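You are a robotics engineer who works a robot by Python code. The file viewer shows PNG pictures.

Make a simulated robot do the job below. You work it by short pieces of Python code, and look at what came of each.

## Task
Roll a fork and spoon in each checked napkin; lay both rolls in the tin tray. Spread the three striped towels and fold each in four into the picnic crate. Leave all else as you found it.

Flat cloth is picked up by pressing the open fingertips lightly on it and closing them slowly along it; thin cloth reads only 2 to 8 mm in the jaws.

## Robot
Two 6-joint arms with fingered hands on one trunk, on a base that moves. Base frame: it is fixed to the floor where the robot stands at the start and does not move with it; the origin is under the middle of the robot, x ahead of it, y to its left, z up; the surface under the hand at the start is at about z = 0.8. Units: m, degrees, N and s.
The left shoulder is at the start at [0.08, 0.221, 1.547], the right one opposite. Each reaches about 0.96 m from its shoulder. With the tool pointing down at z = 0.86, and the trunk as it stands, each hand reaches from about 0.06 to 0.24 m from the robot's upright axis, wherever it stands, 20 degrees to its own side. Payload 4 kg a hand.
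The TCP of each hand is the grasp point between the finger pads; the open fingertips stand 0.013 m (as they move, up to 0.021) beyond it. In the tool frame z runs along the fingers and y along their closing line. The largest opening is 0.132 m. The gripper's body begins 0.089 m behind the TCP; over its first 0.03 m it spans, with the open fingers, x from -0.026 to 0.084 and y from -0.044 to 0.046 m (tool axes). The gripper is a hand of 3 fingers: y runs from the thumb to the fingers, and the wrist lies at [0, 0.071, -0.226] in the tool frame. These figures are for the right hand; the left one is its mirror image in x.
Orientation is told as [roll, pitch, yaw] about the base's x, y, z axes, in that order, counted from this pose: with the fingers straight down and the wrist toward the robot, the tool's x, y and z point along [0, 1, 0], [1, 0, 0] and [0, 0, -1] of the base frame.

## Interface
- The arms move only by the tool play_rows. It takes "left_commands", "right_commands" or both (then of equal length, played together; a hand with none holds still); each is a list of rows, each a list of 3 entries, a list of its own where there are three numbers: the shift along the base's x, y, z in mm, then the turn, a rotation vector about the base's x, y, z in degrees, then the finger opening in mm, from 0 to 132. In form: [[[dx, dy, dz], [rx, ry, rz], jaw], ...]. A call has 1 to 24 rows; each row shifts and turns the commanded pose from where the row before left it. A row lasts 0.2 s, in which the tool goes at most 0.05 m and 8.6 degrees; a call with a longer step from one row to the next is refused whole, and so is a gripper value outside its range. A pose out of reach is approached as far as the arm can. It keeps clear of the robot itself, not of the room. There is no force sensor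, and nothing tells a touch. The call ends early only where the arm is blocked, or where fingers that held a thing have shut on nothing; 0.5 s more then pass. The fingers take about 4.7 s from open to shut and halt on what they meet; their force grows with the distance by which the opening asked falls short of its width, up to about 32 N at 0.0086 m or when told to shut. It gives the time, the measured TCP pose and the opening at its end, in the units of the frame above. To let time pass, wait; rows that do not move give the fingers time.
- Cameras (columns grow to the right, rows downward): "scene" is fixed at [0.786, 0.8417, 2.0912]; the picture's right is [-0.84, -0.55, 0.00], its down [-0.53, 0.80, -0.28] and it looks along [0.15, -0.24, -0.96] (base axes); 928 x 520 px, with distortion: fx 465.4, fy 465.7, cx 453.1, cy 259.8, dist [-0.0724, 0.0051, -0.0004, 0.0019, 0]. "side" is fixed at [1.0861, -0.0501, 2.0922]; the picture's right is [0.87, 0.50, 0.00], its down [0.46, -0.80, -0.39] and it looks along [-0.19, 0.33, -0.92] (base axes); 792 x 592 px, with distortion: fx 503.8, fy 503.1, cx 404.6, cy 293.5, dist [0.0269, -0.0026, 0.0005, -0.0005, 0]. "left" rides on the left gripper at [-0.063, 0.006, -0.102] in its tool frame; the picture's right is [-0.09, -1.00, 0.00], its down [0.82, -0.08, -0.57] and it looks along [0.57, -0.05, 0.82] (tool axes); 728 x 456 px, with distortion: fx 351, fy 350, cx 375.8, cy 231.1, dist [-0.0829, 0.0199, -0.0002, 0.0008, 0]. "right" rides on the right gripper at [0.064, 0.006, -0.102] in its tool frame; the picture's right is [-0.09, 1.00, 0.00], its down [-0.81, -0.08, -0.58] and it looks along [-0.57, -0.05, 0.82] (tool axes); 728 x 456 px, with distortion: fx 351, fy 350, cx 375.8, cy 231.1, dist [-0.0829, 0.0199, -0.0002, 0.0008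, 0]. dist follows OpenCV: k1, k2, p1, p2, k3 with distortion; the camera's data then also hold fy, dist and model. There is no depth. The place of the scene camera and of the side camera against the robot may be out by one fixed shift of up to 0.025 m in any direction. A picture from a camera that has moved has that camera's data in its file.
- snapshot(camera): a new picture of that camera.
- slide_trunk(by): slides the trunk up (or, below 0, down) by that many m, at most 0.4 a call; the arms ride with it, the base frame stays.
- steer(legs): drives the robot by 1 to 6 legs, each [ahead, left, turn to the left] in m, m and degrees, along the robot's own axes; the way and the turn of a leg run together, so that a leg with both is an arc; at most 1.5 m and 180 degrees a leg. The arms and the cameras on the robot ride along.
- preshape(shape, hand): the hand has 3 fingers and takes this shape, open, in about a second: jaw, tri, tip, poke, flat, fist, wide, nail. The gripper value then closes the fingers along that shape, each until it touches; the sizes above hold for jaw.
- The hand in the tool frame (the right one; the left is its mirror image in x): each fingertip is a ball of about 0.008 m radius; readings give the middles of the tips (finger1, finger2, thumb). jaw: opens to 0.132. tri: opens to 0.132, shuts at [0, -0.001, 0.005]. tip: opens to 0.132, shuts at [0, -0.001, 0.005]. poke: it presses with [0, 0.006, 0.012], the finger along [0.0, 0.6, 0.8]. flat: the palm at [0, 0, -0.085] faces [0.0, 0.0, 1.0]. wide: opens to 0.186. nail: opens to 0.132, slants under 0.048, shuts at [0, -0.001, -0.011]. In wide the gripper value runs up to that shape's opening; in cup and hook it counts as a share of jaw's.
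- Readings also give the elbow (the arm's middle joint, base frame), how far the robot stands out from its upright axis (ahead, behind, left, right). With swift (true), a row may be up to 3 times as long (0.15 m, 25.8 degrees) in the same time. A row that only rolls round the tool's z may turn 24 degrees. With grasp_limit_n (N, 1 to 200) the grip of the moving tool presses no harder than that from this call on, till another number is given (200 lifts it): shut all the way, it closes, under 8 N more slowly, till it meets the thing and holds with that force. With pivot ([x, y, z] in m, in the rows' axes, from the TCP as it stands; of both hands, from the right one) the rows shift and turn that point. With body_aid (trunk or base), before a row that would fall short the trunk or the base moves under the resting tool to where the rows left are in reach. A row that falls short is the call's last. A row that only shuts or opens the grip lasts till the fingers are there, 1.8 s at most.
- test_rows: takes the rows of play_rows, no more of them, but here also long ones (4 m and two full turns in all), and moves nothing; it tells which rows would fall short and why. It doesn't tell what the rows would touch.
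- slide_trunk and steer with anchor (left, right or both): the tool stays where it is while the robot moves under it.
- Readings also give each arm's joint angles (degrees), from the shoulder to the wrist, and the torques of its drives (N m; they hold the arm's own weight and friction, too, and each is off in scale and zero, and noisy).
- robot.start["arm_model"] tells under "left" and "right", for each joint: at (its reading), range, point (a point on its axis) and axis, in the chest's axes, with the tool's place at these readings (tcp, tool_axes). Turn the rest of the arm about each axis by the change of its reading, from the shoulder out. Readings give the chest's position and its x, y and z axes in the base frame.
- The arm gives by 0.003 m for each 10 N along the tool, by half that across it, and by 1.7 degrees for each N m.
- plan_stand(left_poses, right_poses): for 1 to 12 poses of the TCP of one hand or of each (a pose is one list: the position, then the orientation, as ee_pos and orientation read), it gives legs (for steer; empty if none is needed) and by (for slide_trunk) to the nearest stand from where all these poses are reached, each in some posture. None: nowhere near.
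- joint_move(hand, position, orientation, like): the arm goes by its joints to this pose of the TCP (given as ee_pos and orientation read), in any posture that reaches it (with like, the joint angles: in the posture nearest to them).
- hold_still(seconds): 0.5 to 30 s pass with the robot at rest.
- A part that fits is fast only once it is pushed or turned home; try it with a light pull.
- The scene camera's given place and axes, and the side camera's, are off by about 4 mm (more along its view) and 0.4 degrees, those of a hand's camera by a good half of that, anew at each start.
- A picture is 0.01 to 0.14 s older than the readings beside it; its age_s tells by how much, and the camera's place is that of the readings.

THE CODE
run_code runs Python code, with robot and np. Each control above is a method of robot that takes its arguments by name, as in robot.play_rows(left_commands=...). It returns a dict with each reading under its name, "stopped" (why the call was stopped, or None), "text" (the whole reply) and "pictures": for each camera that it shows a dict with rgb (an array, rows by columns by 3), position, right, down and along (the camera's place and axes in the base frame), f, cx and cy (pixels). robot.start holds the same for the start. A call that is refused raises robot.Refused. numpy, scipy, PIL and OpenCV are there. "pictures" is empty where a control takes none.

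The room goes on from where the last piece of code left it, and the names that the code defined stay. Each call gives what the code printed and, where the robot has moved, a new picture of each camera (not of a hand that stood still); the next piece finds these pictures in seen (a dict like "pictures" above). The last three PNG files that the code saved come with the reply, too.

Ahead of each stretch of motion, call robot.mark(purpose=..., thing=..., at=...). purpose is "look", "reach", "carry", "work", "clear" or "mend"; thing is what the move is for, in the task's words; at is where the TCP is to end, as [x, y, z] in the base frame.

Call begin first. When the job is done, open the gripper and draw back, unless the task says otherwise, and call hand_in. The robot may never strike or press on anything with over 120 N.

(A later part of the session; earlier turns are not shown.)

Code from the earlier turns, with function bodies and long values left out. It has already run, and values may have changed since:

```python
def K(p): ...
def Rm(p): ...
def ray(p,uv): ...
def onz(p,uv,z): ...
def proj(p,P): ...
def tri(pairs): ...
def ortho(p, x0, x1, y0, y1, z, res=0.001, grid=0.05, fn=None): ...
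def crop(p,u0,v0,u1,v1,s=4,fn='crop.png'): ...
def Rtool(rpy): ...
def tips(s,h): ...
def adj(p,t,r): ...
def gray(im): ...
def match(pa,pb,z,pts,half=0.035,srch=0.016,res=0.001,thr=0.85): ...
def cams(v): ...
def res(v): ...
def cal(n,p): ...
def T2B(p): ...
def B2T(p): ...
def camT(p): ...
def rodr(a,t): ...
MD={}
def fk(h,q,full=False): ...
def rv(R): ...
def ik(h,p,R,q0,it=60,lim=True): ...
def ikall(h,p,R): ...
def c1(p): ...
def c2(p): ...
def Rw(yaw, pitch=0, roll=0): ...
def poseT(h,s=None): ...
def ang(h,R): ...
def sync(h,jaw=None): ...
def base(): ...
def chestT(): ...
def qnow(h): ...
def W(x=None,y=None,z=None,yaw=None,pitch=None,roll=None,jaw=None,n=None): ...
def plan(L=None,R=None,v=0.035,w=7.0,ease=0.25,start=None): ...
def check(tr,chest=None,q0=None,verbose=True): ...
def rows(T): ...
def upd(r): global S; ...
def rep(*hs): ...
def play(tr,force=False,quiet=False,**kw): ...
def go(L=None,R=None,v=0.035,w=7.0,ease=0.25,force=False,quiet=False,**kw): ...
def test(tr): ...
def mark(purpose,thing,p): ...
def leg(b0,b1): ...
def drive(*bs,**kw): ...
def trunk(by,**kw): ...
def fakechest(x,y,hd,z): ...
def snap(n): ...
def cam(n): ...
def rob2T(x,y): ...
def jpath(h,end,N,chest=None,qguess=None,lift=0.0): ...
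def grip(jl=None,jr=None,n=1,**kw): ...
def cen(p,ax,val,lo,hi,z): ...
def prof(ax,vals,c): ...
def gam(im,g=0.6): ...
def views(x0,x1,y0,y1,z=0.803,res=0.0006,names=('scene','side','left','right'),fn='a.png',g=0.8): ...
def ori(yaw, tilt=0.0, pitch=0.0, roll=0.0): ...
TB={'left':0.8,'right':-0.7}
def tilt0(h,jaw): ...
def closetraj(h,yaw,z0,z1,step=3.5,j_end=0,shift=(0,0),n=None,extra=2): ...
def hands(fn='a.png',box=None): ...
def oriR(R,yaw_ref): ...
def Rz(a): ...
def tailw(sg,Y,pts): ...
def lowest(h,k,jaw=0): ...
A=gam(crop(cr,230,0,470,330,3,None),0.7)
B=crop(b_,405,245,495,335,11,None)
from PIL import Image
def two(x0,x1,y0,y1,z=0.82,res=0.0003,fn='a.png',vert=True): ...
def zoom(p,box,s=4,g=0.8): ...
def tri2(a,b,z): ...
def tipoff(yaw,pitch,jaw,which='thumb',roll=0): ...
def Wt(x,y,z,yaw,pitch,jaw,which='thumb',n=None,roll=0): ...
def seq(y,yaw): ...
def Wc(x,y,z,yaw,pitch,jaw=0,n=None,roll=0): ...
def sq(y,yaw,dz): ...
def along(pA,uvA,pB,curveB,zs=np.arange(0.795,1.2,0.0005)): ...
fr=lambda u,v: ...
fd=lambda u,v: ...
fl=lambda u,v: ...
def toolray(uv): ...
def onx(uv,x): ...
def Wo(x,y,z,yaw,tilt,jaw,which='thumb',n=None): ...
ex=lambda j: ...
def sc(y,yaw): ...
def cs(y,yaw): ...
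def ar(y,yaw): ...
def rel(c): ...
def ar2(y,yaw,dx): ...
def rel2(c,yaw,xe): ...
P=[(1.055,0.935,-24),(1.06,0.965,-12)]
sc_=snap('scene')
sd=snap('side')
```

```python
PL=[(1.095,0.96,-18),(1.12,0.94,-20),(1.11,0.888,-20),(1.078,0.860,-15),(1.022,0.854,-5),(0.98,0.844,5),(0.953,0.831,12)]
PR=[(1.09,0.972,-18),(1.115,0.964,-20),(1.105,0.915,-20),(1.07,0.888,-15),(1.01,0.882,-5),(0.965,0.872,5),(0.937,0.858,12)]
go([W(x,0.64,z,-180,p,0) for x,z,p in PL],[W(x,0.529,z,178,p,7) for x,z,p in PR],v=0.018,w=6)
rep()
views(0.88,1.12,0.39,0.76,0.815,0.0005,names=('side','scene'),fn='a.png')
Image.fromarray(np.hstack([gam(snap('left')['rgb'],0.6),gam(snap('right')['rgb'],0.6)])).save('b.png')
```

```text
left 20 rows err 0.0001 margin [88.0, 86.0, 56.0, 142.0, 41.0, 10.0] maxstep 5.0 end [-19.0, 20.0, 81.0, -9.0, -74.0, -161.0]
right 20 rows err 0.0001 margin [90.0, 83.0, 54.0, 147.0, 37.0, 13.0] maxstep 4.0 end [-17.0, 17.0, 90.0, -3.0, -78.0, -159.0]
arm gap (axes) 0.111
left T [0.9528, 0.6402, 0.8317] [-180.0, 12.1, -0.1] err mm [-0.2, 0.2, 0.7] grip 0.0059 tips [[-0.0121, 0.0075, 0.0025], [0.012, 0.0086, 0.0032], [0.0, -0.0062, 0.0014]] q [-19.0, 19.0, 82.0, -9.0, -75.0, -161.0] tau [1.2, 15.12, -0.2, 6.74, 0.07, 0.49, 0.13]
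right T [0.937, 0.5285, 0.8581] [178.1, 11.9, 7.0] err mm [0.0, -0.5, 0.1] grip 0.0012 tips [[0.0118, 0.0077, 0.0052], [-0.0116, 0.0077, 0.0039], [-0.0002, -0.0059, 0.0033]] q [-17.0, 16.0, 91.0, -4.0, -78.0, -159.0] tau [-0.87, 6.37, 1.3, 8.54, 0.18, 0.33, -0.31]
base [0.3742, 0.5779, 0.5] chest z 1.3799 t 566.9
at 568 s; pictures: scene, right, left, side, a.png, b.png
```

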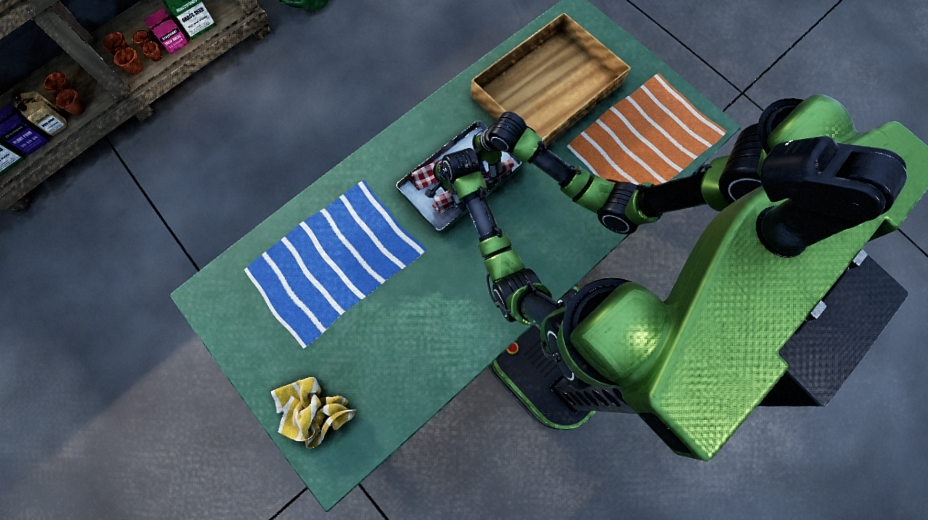

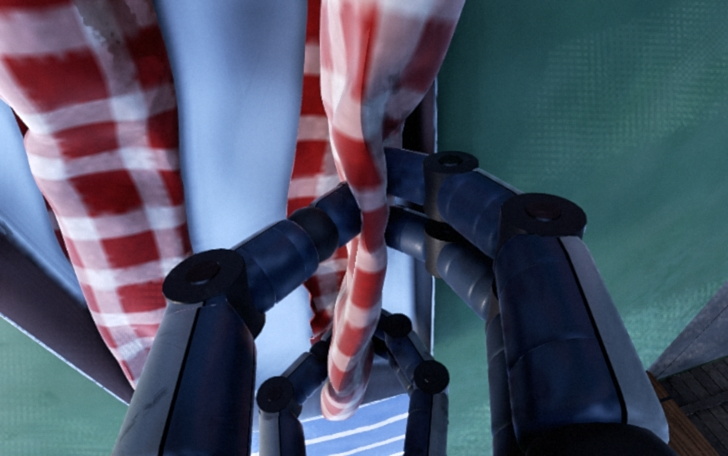

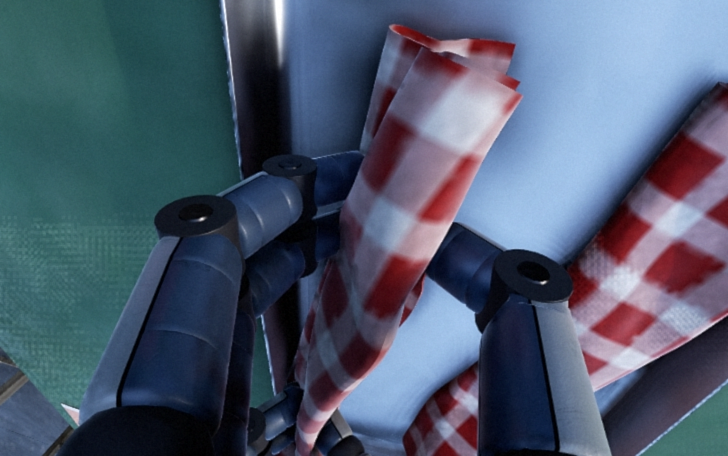

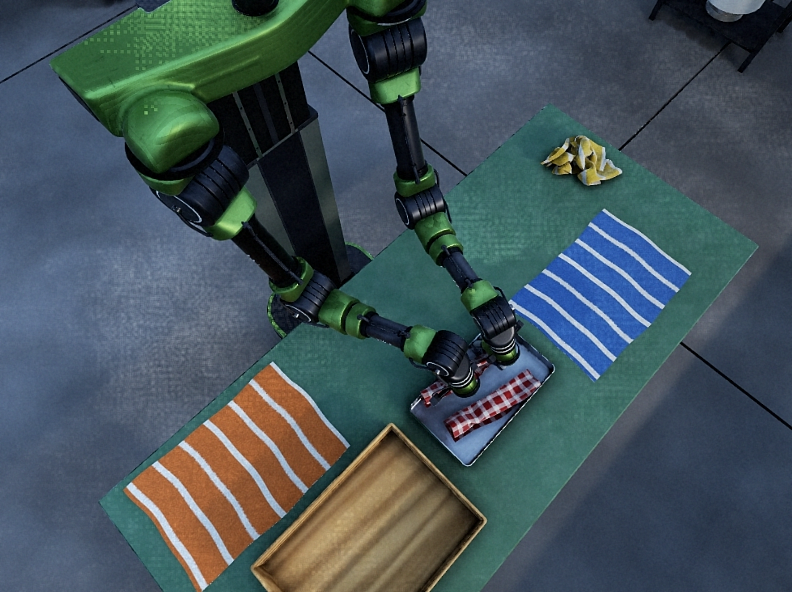

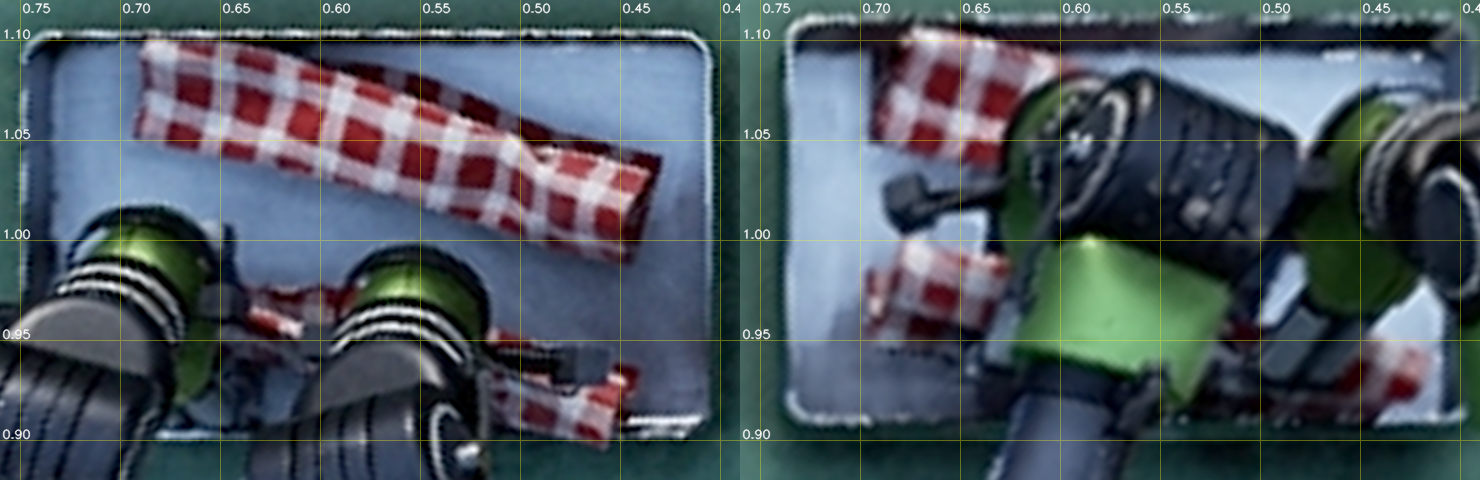

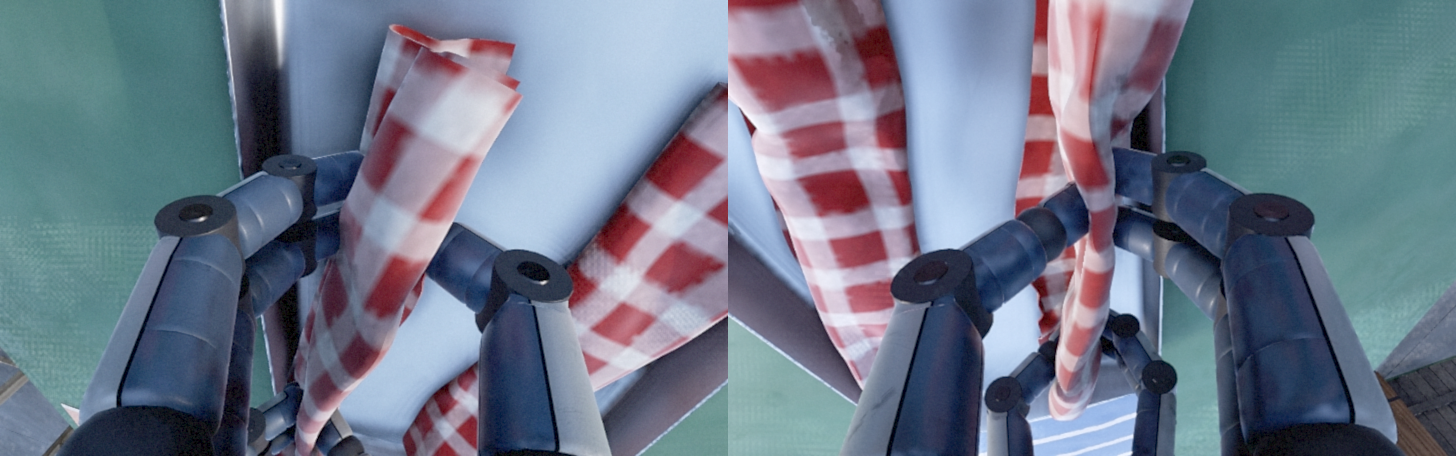

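```python
mark('carry','napkin roll',[0.962,0.64,0.826])
go([W(0.958,0.64,0.829,-180,14,0),W(0.964,0.64,0.8265,-180,16,0)],[W(0.958,0.527,0.846,178,15,7),W(0.975,0.525,0.829,178,17,6)],v=0.012,quiet=True)
rep()
views(0.88,1.12,0.39,0.76,0.815,0.0005,names=('side','scene'),fn='a.png')
Image.fromarray(np.hstack([gam(snap('left')['rgb'],0.6),gam(snap('right')['rgb'],0.6)])).save('b.png')
```

```text
left T [0.9638, 0.6402, 0.8276] [-180.1, 15.9, 0.2] err mm [-0.2, 0.2, 1.1] grip 0.0059 tips [[-0.0121, 0.0075, 0.0025], [0.012, 0.0086, 0.0032], [0.0, -0.0062, 0.0014]] q [-18.0, 23.0, 76.0, -8.0, -76.0, -162.0] tau [0.75, 15.52, 0.1, 6.41, -0.03, 0.32, 0.18]
right T [0.9751, 0.5247, 0.8297] [177.9, 16.7, 6.1] err mm [0.1, -0.3, 0.7] grip 0.0012 tips [[0.0118, 0.0077, 0.0052], [-0.0116, 0.0077, 0.0039], [-0.0002, -0.0059, 0.0033]] q [-15.0, 24.0, 74.0, -2.0, -75.0, -161.0] tau [-0.31, 8.29, 1.47, 10.36, 0.06, 0.43, -0.29]
base [0.3742, 0.5779, 0.5] chest z 1.3799 t 569.2
at 569 s; pictures: scene, right, left, side, a.png, b.png
```

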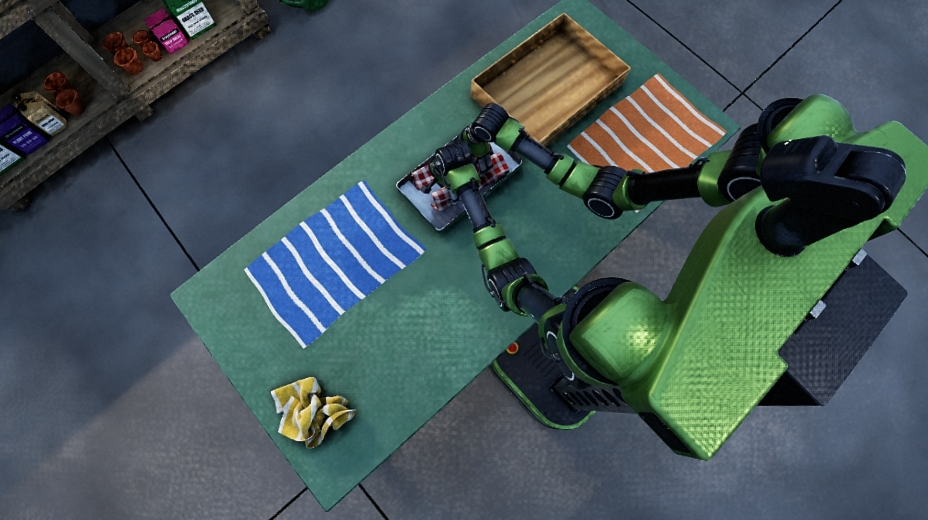

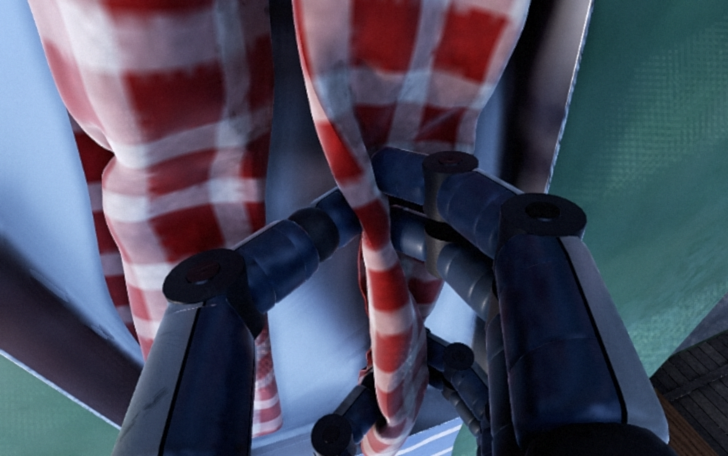

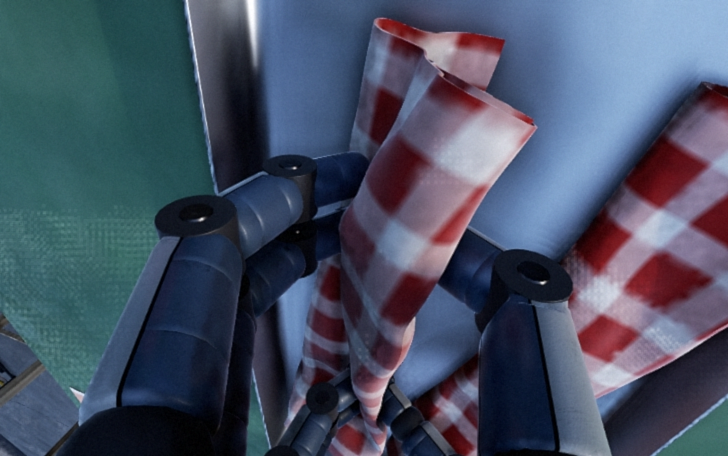

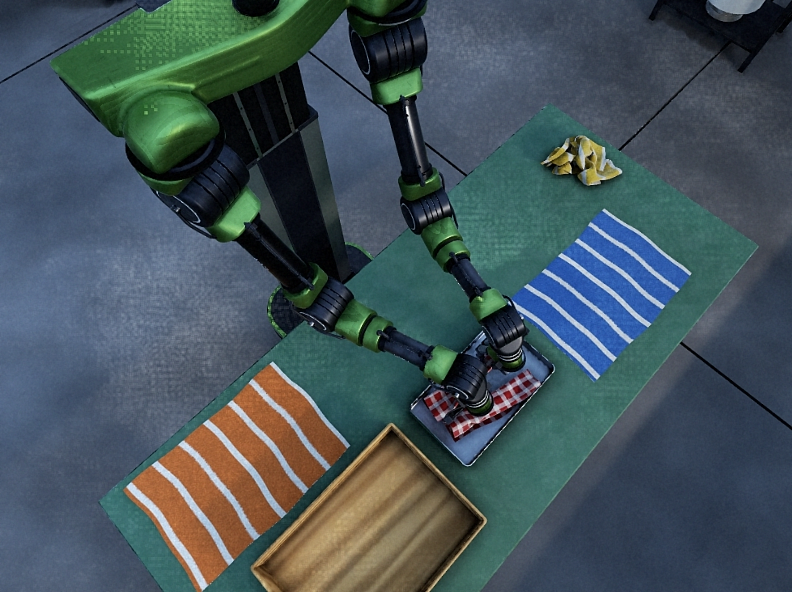

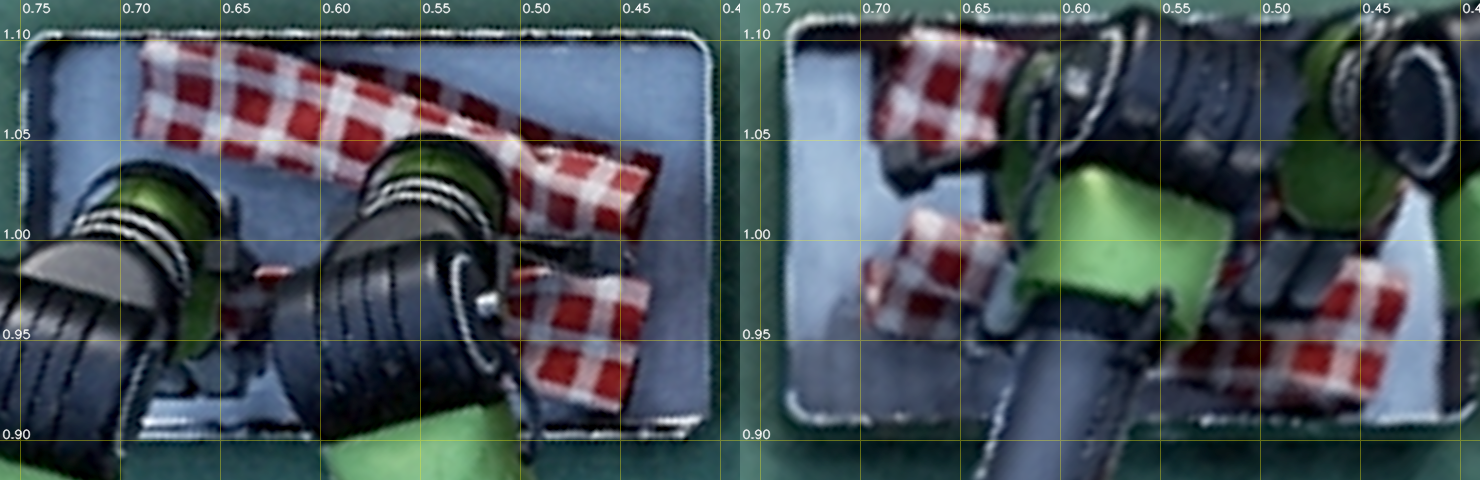

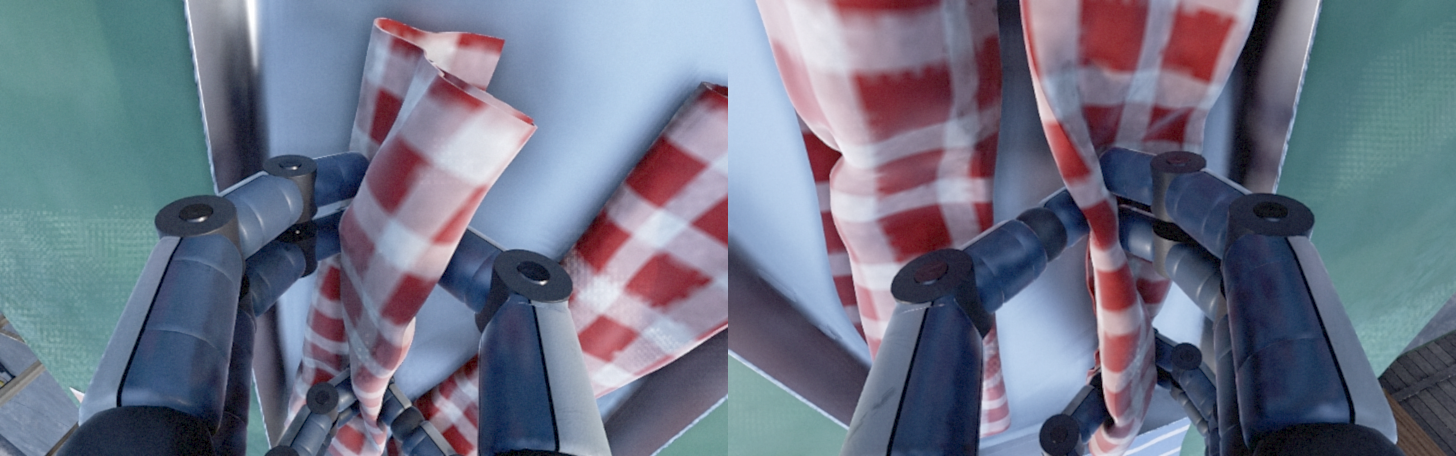

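```python
mark('clear','napkin roll',[0.93,0.70,0.96])
L=[W(0.966,0.64,0.8275,-180,14,0,14,n=3),W(0.970,0.64,0.8285,-180,12,0,30,n=3),W(0.974,0.64,0.8295,-180,10,0,46,n=3),W(0.976,0.64,0.835,-180,9,0,52,n=2),W(0.977,0.642,0.865,-179,6,0,52,n=3),W(0.96,0.68,0.92,-174,2,0,52,n=3),W(0.90,0.76,0.96,-168,0,0,52,n=3)]
R=[W(0.975,0.525,0.830,178,16,6,10,n=3),W(0.975,0.525,0.831,178,14,6,22,n=3),W(0.976,0.525,0.833,178,12,6,30,n=3),W(0.978,0.525,0.840,178,11,6,32,n=2),W(0.979,0.523,0.868,178,8,5,34,n=3),W(0.96,0.48,0.92,174,2,2,40,n=3),W(0.90,0.40,0.96,168,0,0,46,n=3)]
go(L,R,ease=0.15)
views(0.88,1.12,0.39,0.76,0.815,0.0005,names=('side','scene','left','right'),fn='a.png')
```

```text
left 22 rows err 0.0001 margin [88.0, 73.0, 28.0, 150.0, 27.0, 8.0] maxstep 6.0 end [-9.0, 7.0, 119.0, -13.0, -88.0, -164.0]
right 22 rows err 0.0001 margin [91.0, 73.0, 27.0, 151.0, 27.0, 8.0] maxstep 6.0 end [-8.0, 7.0, 120.0, -13.0, -88.0, -164.0]
arm gap (axes) 0.115
at 575 s; pictures: scene, right, left, side, a.png
```

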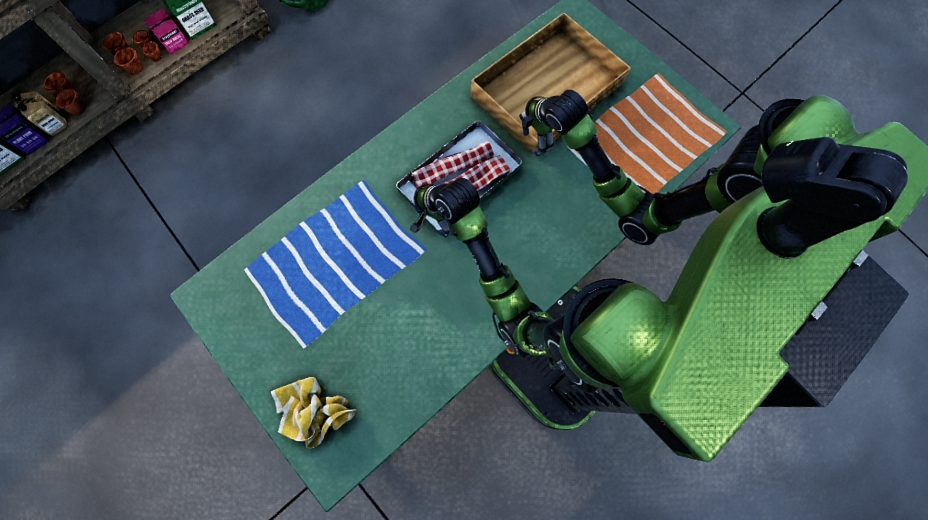

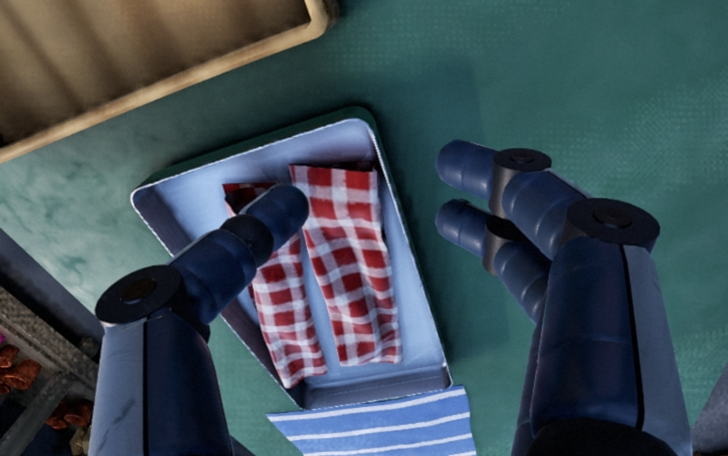

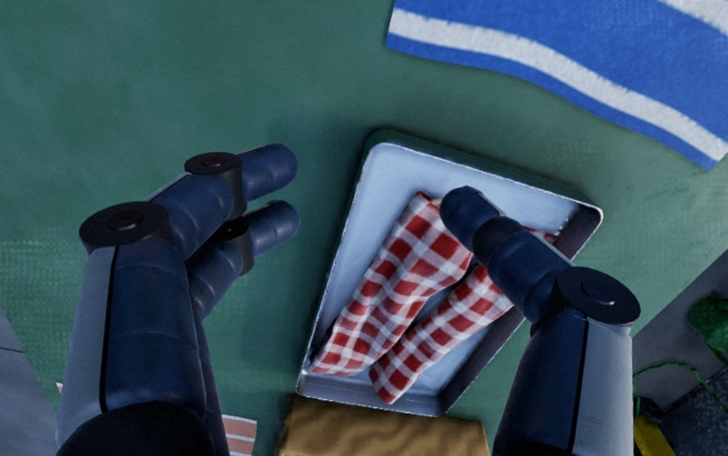

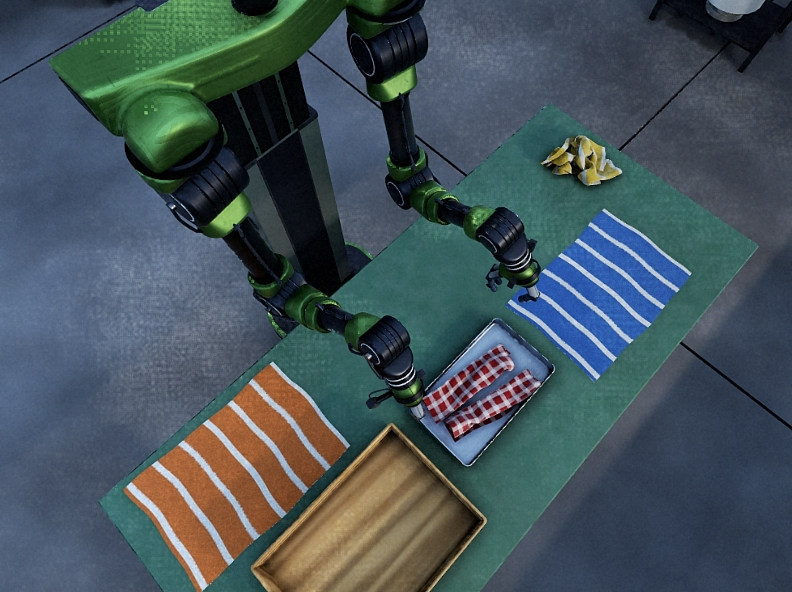

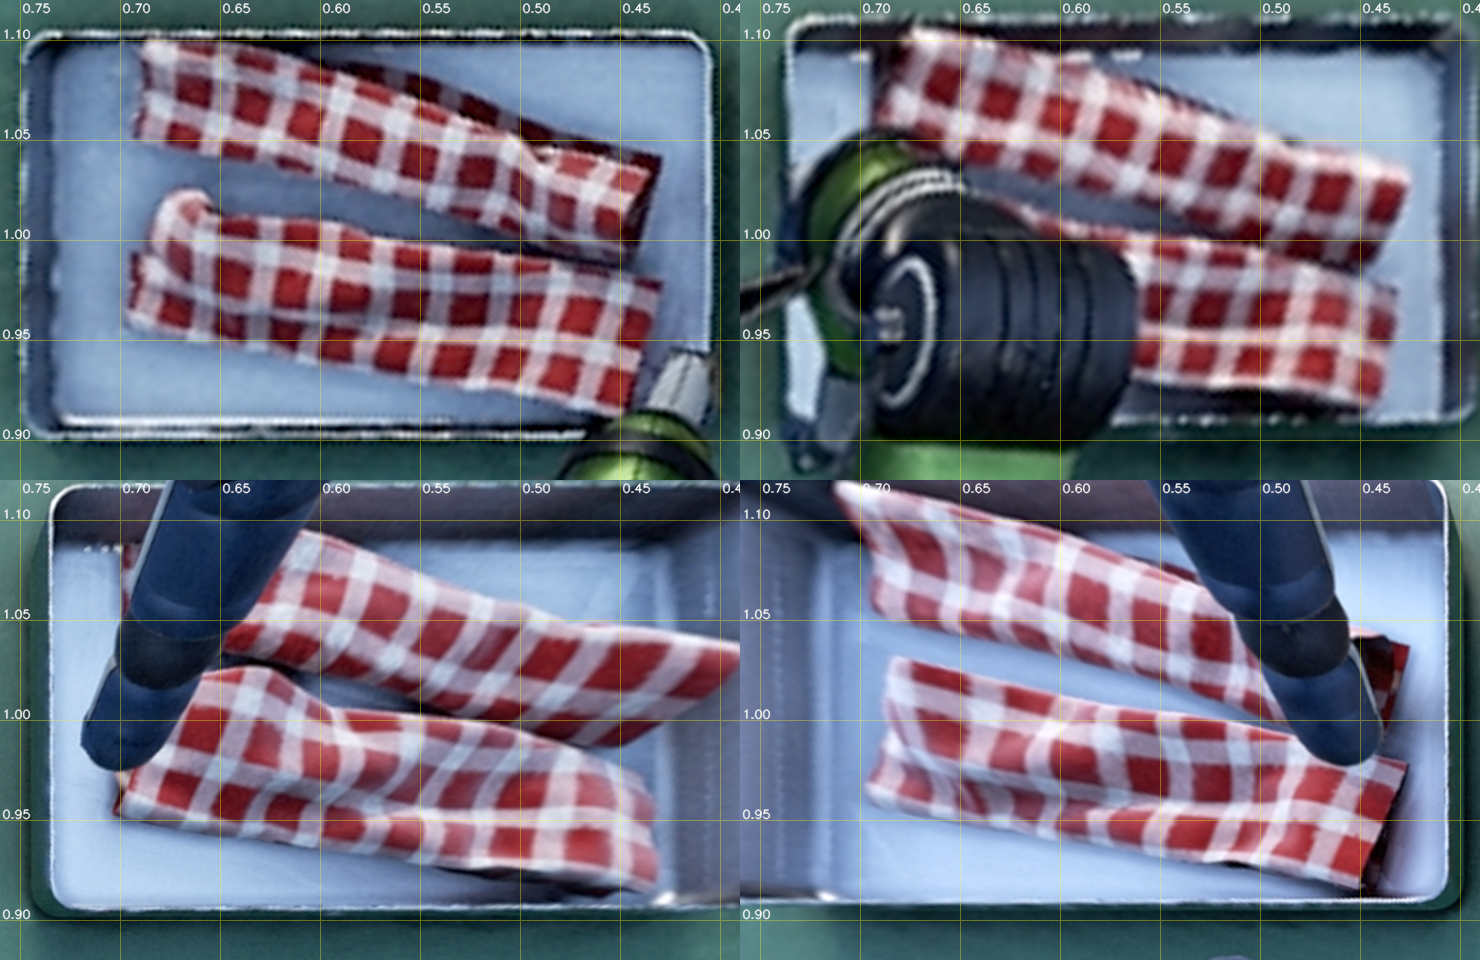

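```python
print(MD['right']['rg'],TB)
print(robot.start['text'][:1800])
sd=snap('side');sc_=snap('scene')
Image.fromarray(np.vstack([ortho(sd,0.5,1.32,-0.28,1.48,0.803,0.0012,0.1),ortho(sc_,0.5,1.32,-0.28,1.48,0.803,0.0012,0.1)])).save('a.png')
```

```text
[[-107.  107.]
 [ -66.  124.]
 [   2.  147.]
 [-164.  164.]
 [-115.  115.]
 [-172.  172.]] {'left': 0.8, 'right': -0.7}
time: 0.0
left_ee_pos: [0.5537, 0.3944, 0.8963]
left_orientation: [-0.2, 0.2, 0.1]
left_grip_width: 0.1318
left_shape: jaw
left_fingertips: [[-0.0117, 0.0739, 0.0048], [0.0119, 0.0737, 0.005], [0.0007, -0.0747, 0.0039]]
left_joint angles: [17.8, 37.3, 0.0, 33.7, -11.8, -109.2, -17.8]
left_joint torques: [1.35, 17.74, -0.68, 4.58, 0.08, -0.26, 0.17]
left_elbow: [0.325, 0.3, 1.272]
right_ee_pos: [0.6664, -0.1479, 1.0253]
right_orientation: [0.0, 0.1, 0.0]
right_grip_width: 0.1318
right_shape: jaw
right_fingertips: [[0.0118, 0.0745, 0.0061], [-0.0116, 0.0737, 0.0053], [-0.0009, -0.0743, 0.004]]
right_joint angles: [-6.3, 56.7, 0.0, 19.3, 4.5, -115.7, 6.7]
right_joint torques: [-0.4, 12.6, 1.54, 9.08, 0.01, -0.12, -0.37]
right_elbow: [0.412, -0.184, 1.373]
trunk travel left (down, up): [-0.8, 0.04]
robot x, y, heading: [-0.0003, 0.0019, -0.1]
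stands out: [0.8, 0.29, 0.44, 0.3]
chest position: [0.0058, 0.0011, 1.5473]
chest axes: [[1.0, 0.0, -0.0037], [0.0, 1.0, -0.0007], [0.0037, 0.0007, 1.0]]
at 575 s; pictures: a.png
```

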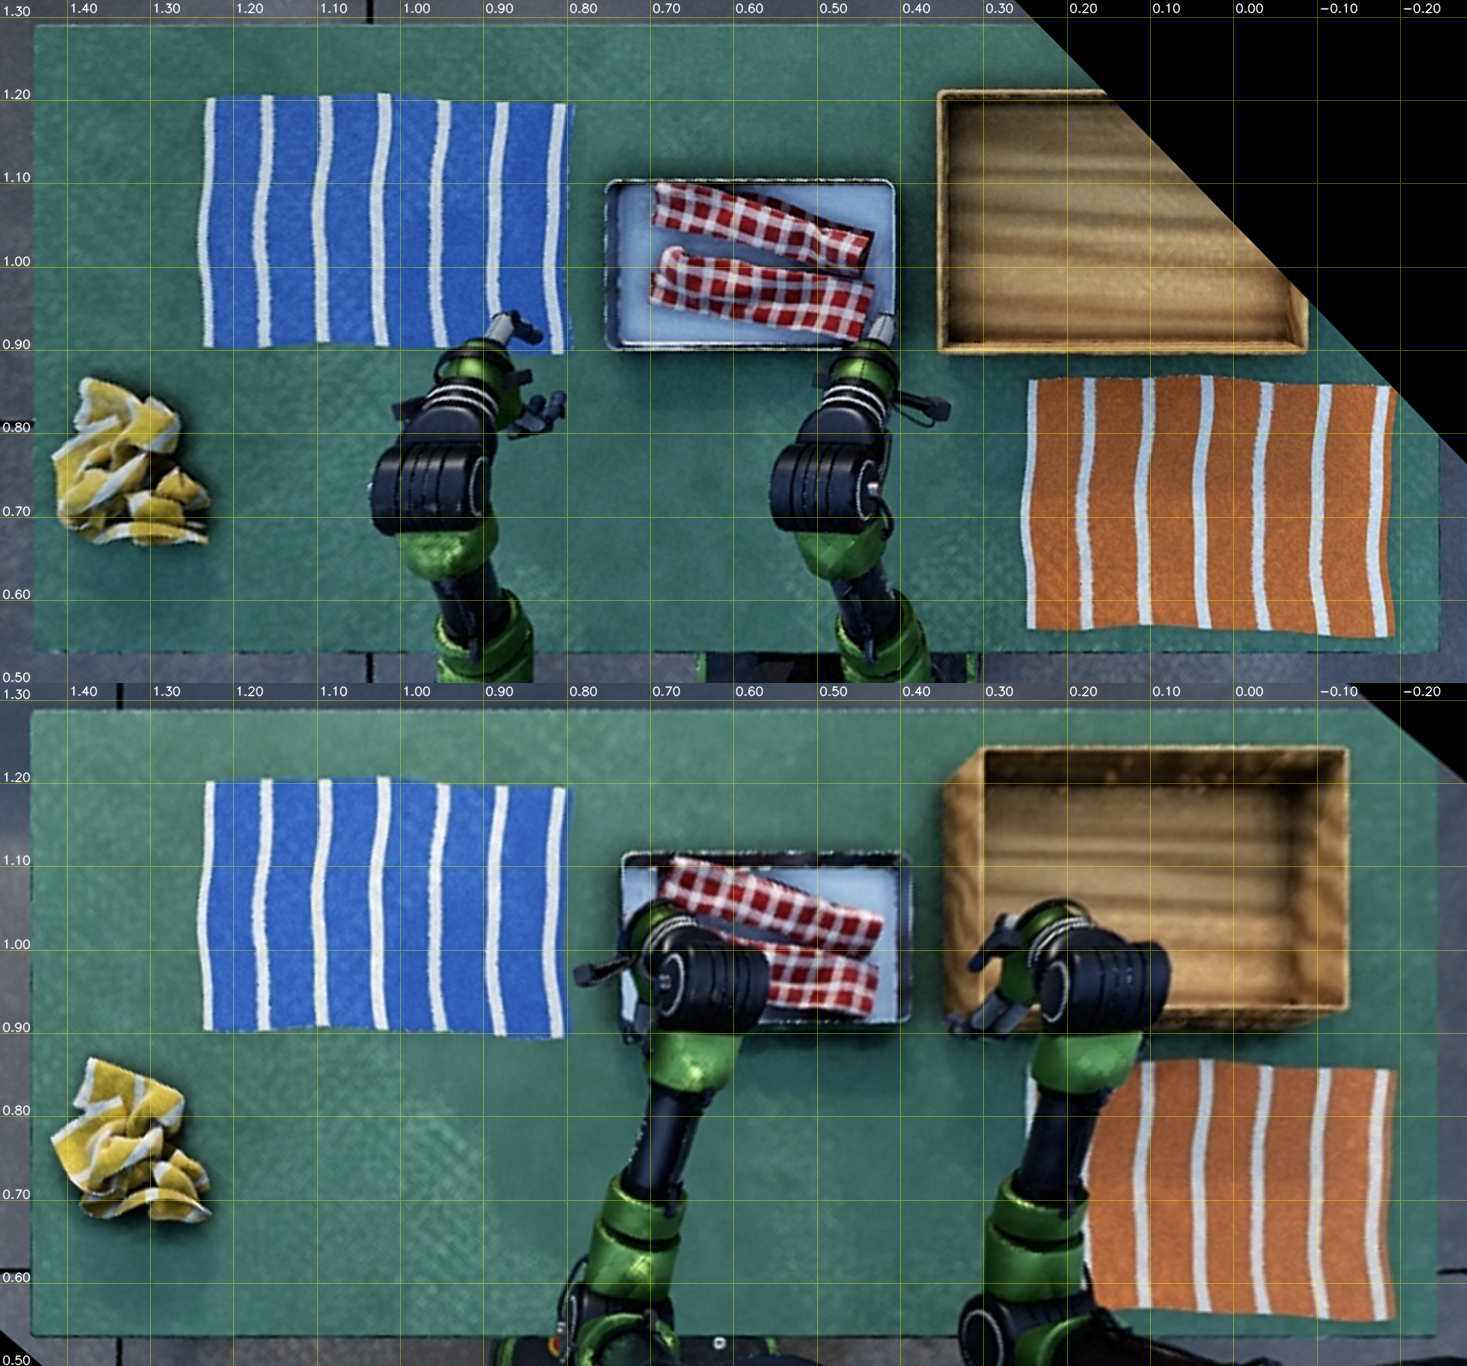

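```python
def ik1(h,pose,chest,q0=None):
    cp,cR=chest;p=cR.T@(np.array(pose[:3])-cp);R=cR.T@Rw(*pose[3:6])
    if q0 is not None: return ik(h,p,R,q0)
    best=None
    for s in ([-20,10,90,-15,-75,-150],[-20,10,90,-30,-95,-60],[-10,20,70,0,-105,20],[0,10,90,25,-95,110]):
        q,e=ik(h,p,R,s,40)
        if best is None or e<best[1]-1e-4: best=(q,e)
        if e<2e-4: break
    return best
def mg(h,q): return np.minimum(q-MD[h]['rg'][:,0],MD[h]['rg'][:,1]-q)
# single-arm survey in robot frame: margin for each yaw / place / chest height
for cz in (1.38,1.48,1.56):
  for xy in ((0.30,0.0),(0.45,0.0),(0.55,0.0),(0.45,-0.2),(0.35,0.15)):
    for z in (0.815,1.05):
        row=[]
        for yaw in (180,135,90,45,0,-45,-90,-135):
            q,e=ik1('right',[xy[0],xy[1],z,yaw,0,0],fakechest(0,0,0,cz))
            row.append('%4d'%mg('right',q).min() if e<1e-3 else '   x')
        print(cz,xy,z,' '.join(row))
```

```text
1.38 (0.3, 0.0) 0.815   28    7    x    x    x    7   28    x
1.38 (0.3, 0.0) 1.05    x    x    x    x    x    x    x    x
1.38 (0.45, 0.0) 0.815   30   19    x    x    x    3   29   10
1.38 (0.45, 0.0) 1.05    8    x    x    x    x    x    x    2
1.38 (0.55, 0.0) 0.815   24   27    3    x    x    6   30   17
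1.38 (0.55, 0.0) 1.05   12    0    x    x    x    x    3    7
1.38 (0.45, -0.2) 0.815    x   34    6    x    x    x   10   35
1.38 (0.45, -0.2) 1.05    x    x    x    x    x    x    x    1
1.38 (0.35, 0.15) 0.815   33    7    x    x    x   17   35    3
1.38 (0.35, 0.15) 1.05    2    x    x    x    x    x    8    x
1.48 (0.3, 0.0) 0.815   45   19    x    x    x   20   45    x
1.48 (0.3, 0.0) 1.05   10    x    x    x    x    x   10    x
1.48 (0.45, 0.0) 0.815   38   32    8    x    0   16   43   14
1.48 (0.45, 0.0) 1.05   21    2    x    x    x    x   11    5
1.48 (0.55, 0.0) 0.815   31   41   21    x    x   23   44   23
1.48 (0.55, 0.0) 1.05   16   11    x    x    x    x   14   11
1.48 (0.45, -0.2) 0.815    x   48   19    x    x    1   23   51
1.48 (0.45, -0.2) 1.05    x   14    x    x    x    x    x   18
1.48 (0.35, 0.15) 0.815   44   20    4    0    9   30   44    7
1.48 (0.35, 0.15) 1.05   15    x    x    x    x    1   23    0
1.56 (0.3, 0.0) 0.815   50   30   11    4   11   31   53    x
1.56 (0.3, 0.0) 1.05   20    0    x    x    x    0   20    x
1.56 (0.45, 0.0) 0.815   48   44   24   10   21   30   54   21
1.56 (0.45, 0.0) 1.05   26   12    x    x    x    x   22    8
1.56 (0.55, 0.0) 0.815   42   10    x    x    x    x   22   35
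1.56 (0.55, 0.0) 1.05   20   20    x    x    x    x   23   14
1.56 (0.45, -0.2) 0.815    x   59   31   13    8   15   34   61
1.56 (0.45, -0.2) 1.05    x   26    0    x    x    x    3   27
1.56 (0.35, 0.15) 0.815   44   34    x    x    x   43   55   11
1.56 (0.35, 0.15) 1.05   26    0    x    x    x   11   31    2
at 575 s; pictures: none, as the robot has not moved
```

```python
def avg(n,k=6):
    ps=[snap(n) for _ in range(k)];p=dict(ps[0]);p['rgb']=np.mean([q['rgb'].astype(float) for q in ps],0).round().astype(np.uint8);return p
sd=avg('side',2);sc_=avg('scene',2)
Image.fromarray(np.hstack([gam(ortho(p,0.64,0.90,1.19,1.45,0.815,0.00035,0.05),0.85) for p in (sd,sc_)])).save('a.png')
```

```text
at 575 s; pictures: a.png
```

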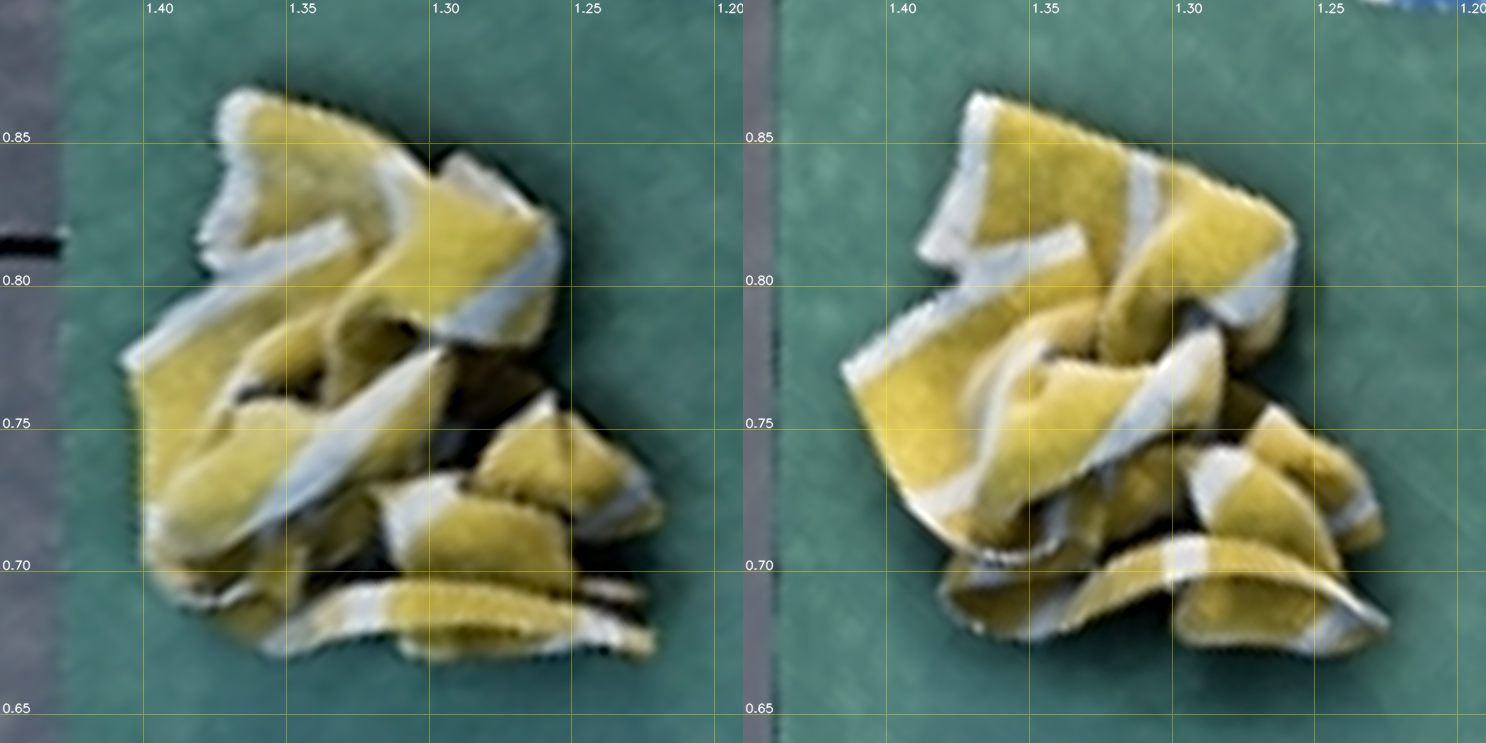

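```python
mark('reach','yellow towel',[0.76,1.40,0.815])
drive((0.27,0.85,0),(0.235,1.315,0))
pa={n:snap(n) for n in('left','right')}
rep()
go([W(0.755,1.43,0.915,-174,0,0,44)],[W(0.69,1.19,0.915,172,0,0,44)],v=0.03)
pb={n:snap(n) for n in('left','right')}
Image.fromarray(np.vstack([np.hstack([gam(pa[n]['rgb'],0.7) for n in pa]),np.hstack([gam(pb[n]['rgb'],0.7) for n in pb])])).save('b.png')
```

```text
left T [0.7611, 1.4958, 0.9604] [-168.5, 0.2, 0.2] err mm [0.0, 0.0, 0.0] grip 0.0515 tips [[-0.0118, 0.0342, 0.005], [0.0125, 0.0344, 0.005], [0.0, -0.0347, 0.0042]] q [-9.0, 7.0, 120.0, -13.0, -89.0, -164.0] tau [1.46, 9.98, -0.6, 5.91, -0.03, 0.62, 0.13]
right T [0.7596, 1.1353, 0.96] [167.8, -0.1, -0.0] err mm [0.0, 0.0, 0.0] grip 0.0441 tips [[0.0118, 0.0313, 0.0061], [-0.012, 0.0298, 0.0068], [0.0002, -0.0312, 0.0042]] q [-8.0, 6.0, 120.0, -13.0, -88.0, -164.0] tau [-1.64, 3.3, 0.86, 9.71, 0.01, 0.49, -0.22]
base [0.2371, 1.3195, 0.0] chest z 1.3799 t 579.2
left 4 rows err 0.0000 margin [90.0, 71.0, 28.0, 149.0, 27.0, 8.0] maxstep 2.0 end [-17.0, 5.0, 113.0, -15.0, -81.0, -159.0]
right 4 rows err 0.0000 margin [89.0, 62.0, 23.0, 147.0, 27.0, 8.0] maxstep 3.0 end [-18.0, -4.0, 124.0, -17.0, -83.0, -157.0]
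arm gap (axes) 0.231
at 581 s; pictures: scene, right, left, side, b.png
```

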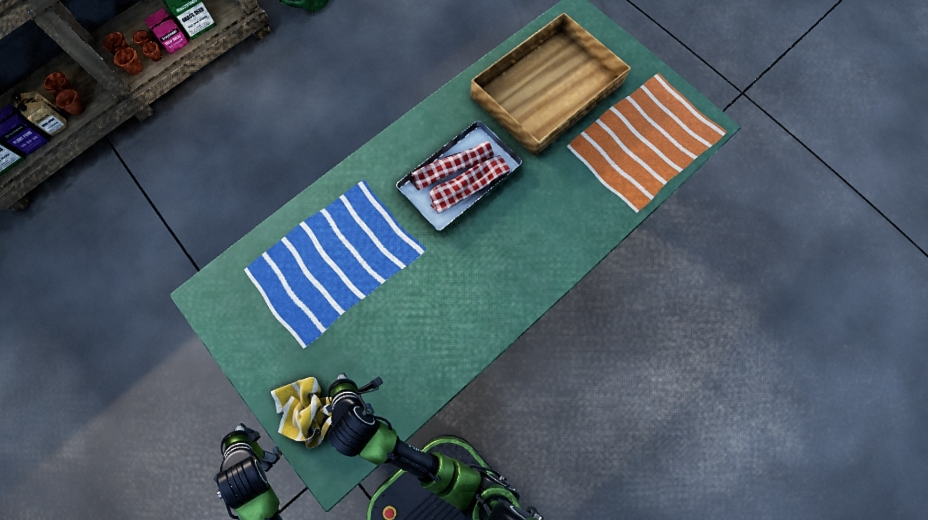

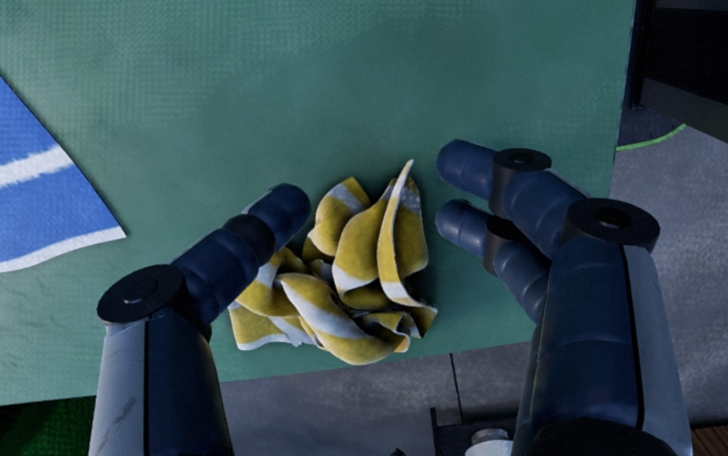

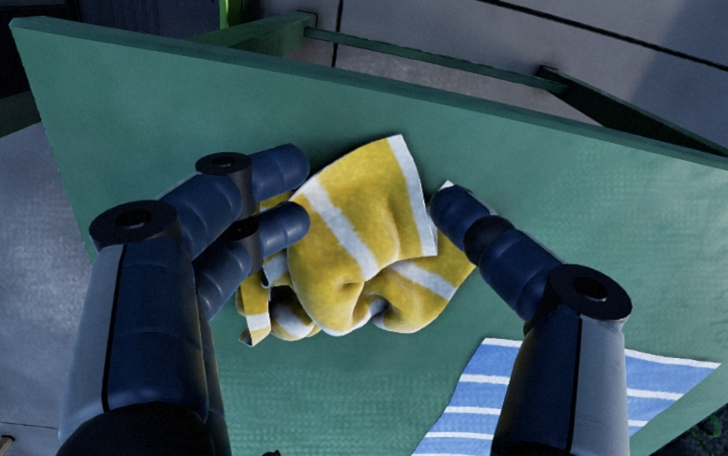

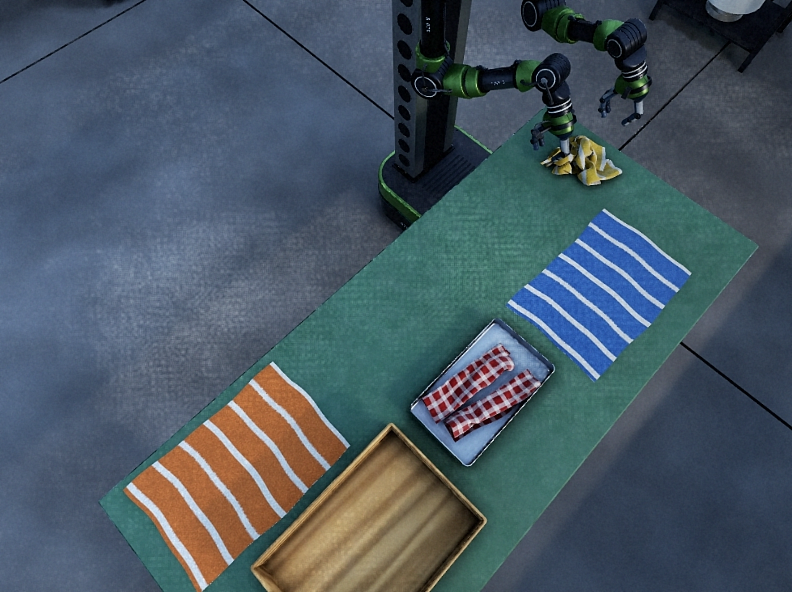

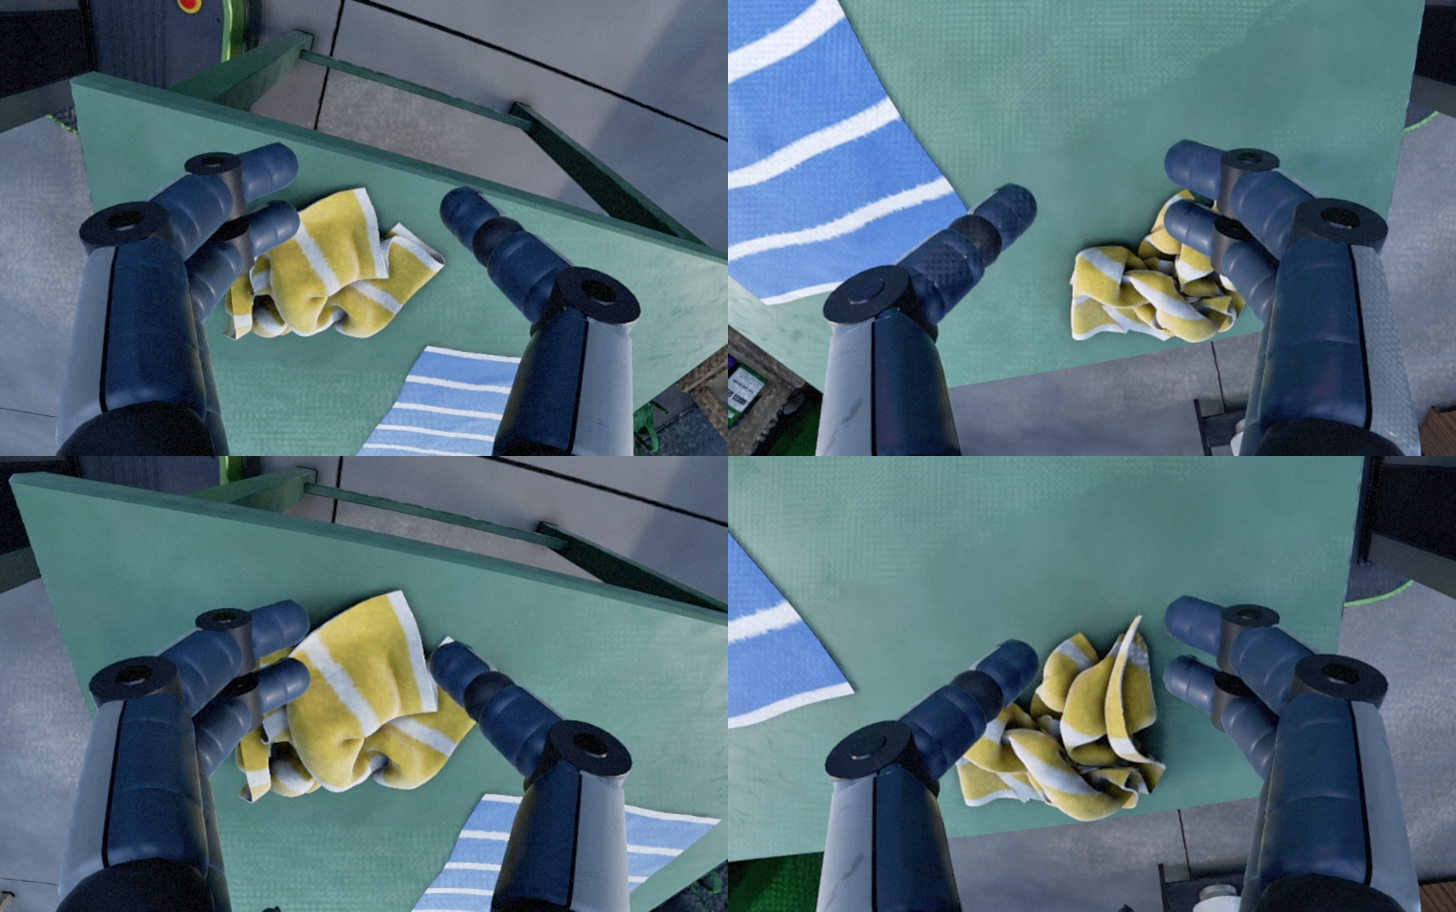

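```python
A=np.hstack([np.asarray(zoom(pa['left'],(215,175,455,355),3.4,0.7)),np.asarray(zoom(pb['left'],(225,125,485,355),2.66,0.7))[:612]])
B=np.hstack([np.asarray(zoom(pa['right'],(330,180,530,360),3.8,0.7)),np.asarray(zoom(pb['right'],(220,150,450,375),3.04,0.7))[:684]])
Image.fromarray(A).save('a.png');Image.fromarray(B).save('b.png');print(A.shape,B.shape)
```

```text
Traceback (most recent call last):
  File "code190", line 1, in <module>
    A=np.hstack([np.asarray(zoom(pa['left'],(215,175,455,355),3.4,0.7)),np.asarray(zoom(pb['left'],(225,125,485,355),2.66,0.7))[:612]])
                            ~~~~^^^^^^^^^^^^^^^^^^^^^^^^^^^^^^^^^^^^^^
  File "code80", line 8, in zoom
    im=Image.fromarray(p['rgb'][box[1]:box[3],box[0]:box[2]]).resize(((box[2]-box[0])*s,(box[3]-box[1])*s),Image.BICUBIC)
TypeError: 'float' object cannot be interpreted as an integer
at 581 s; pictures: none, as the robot has not moved
```

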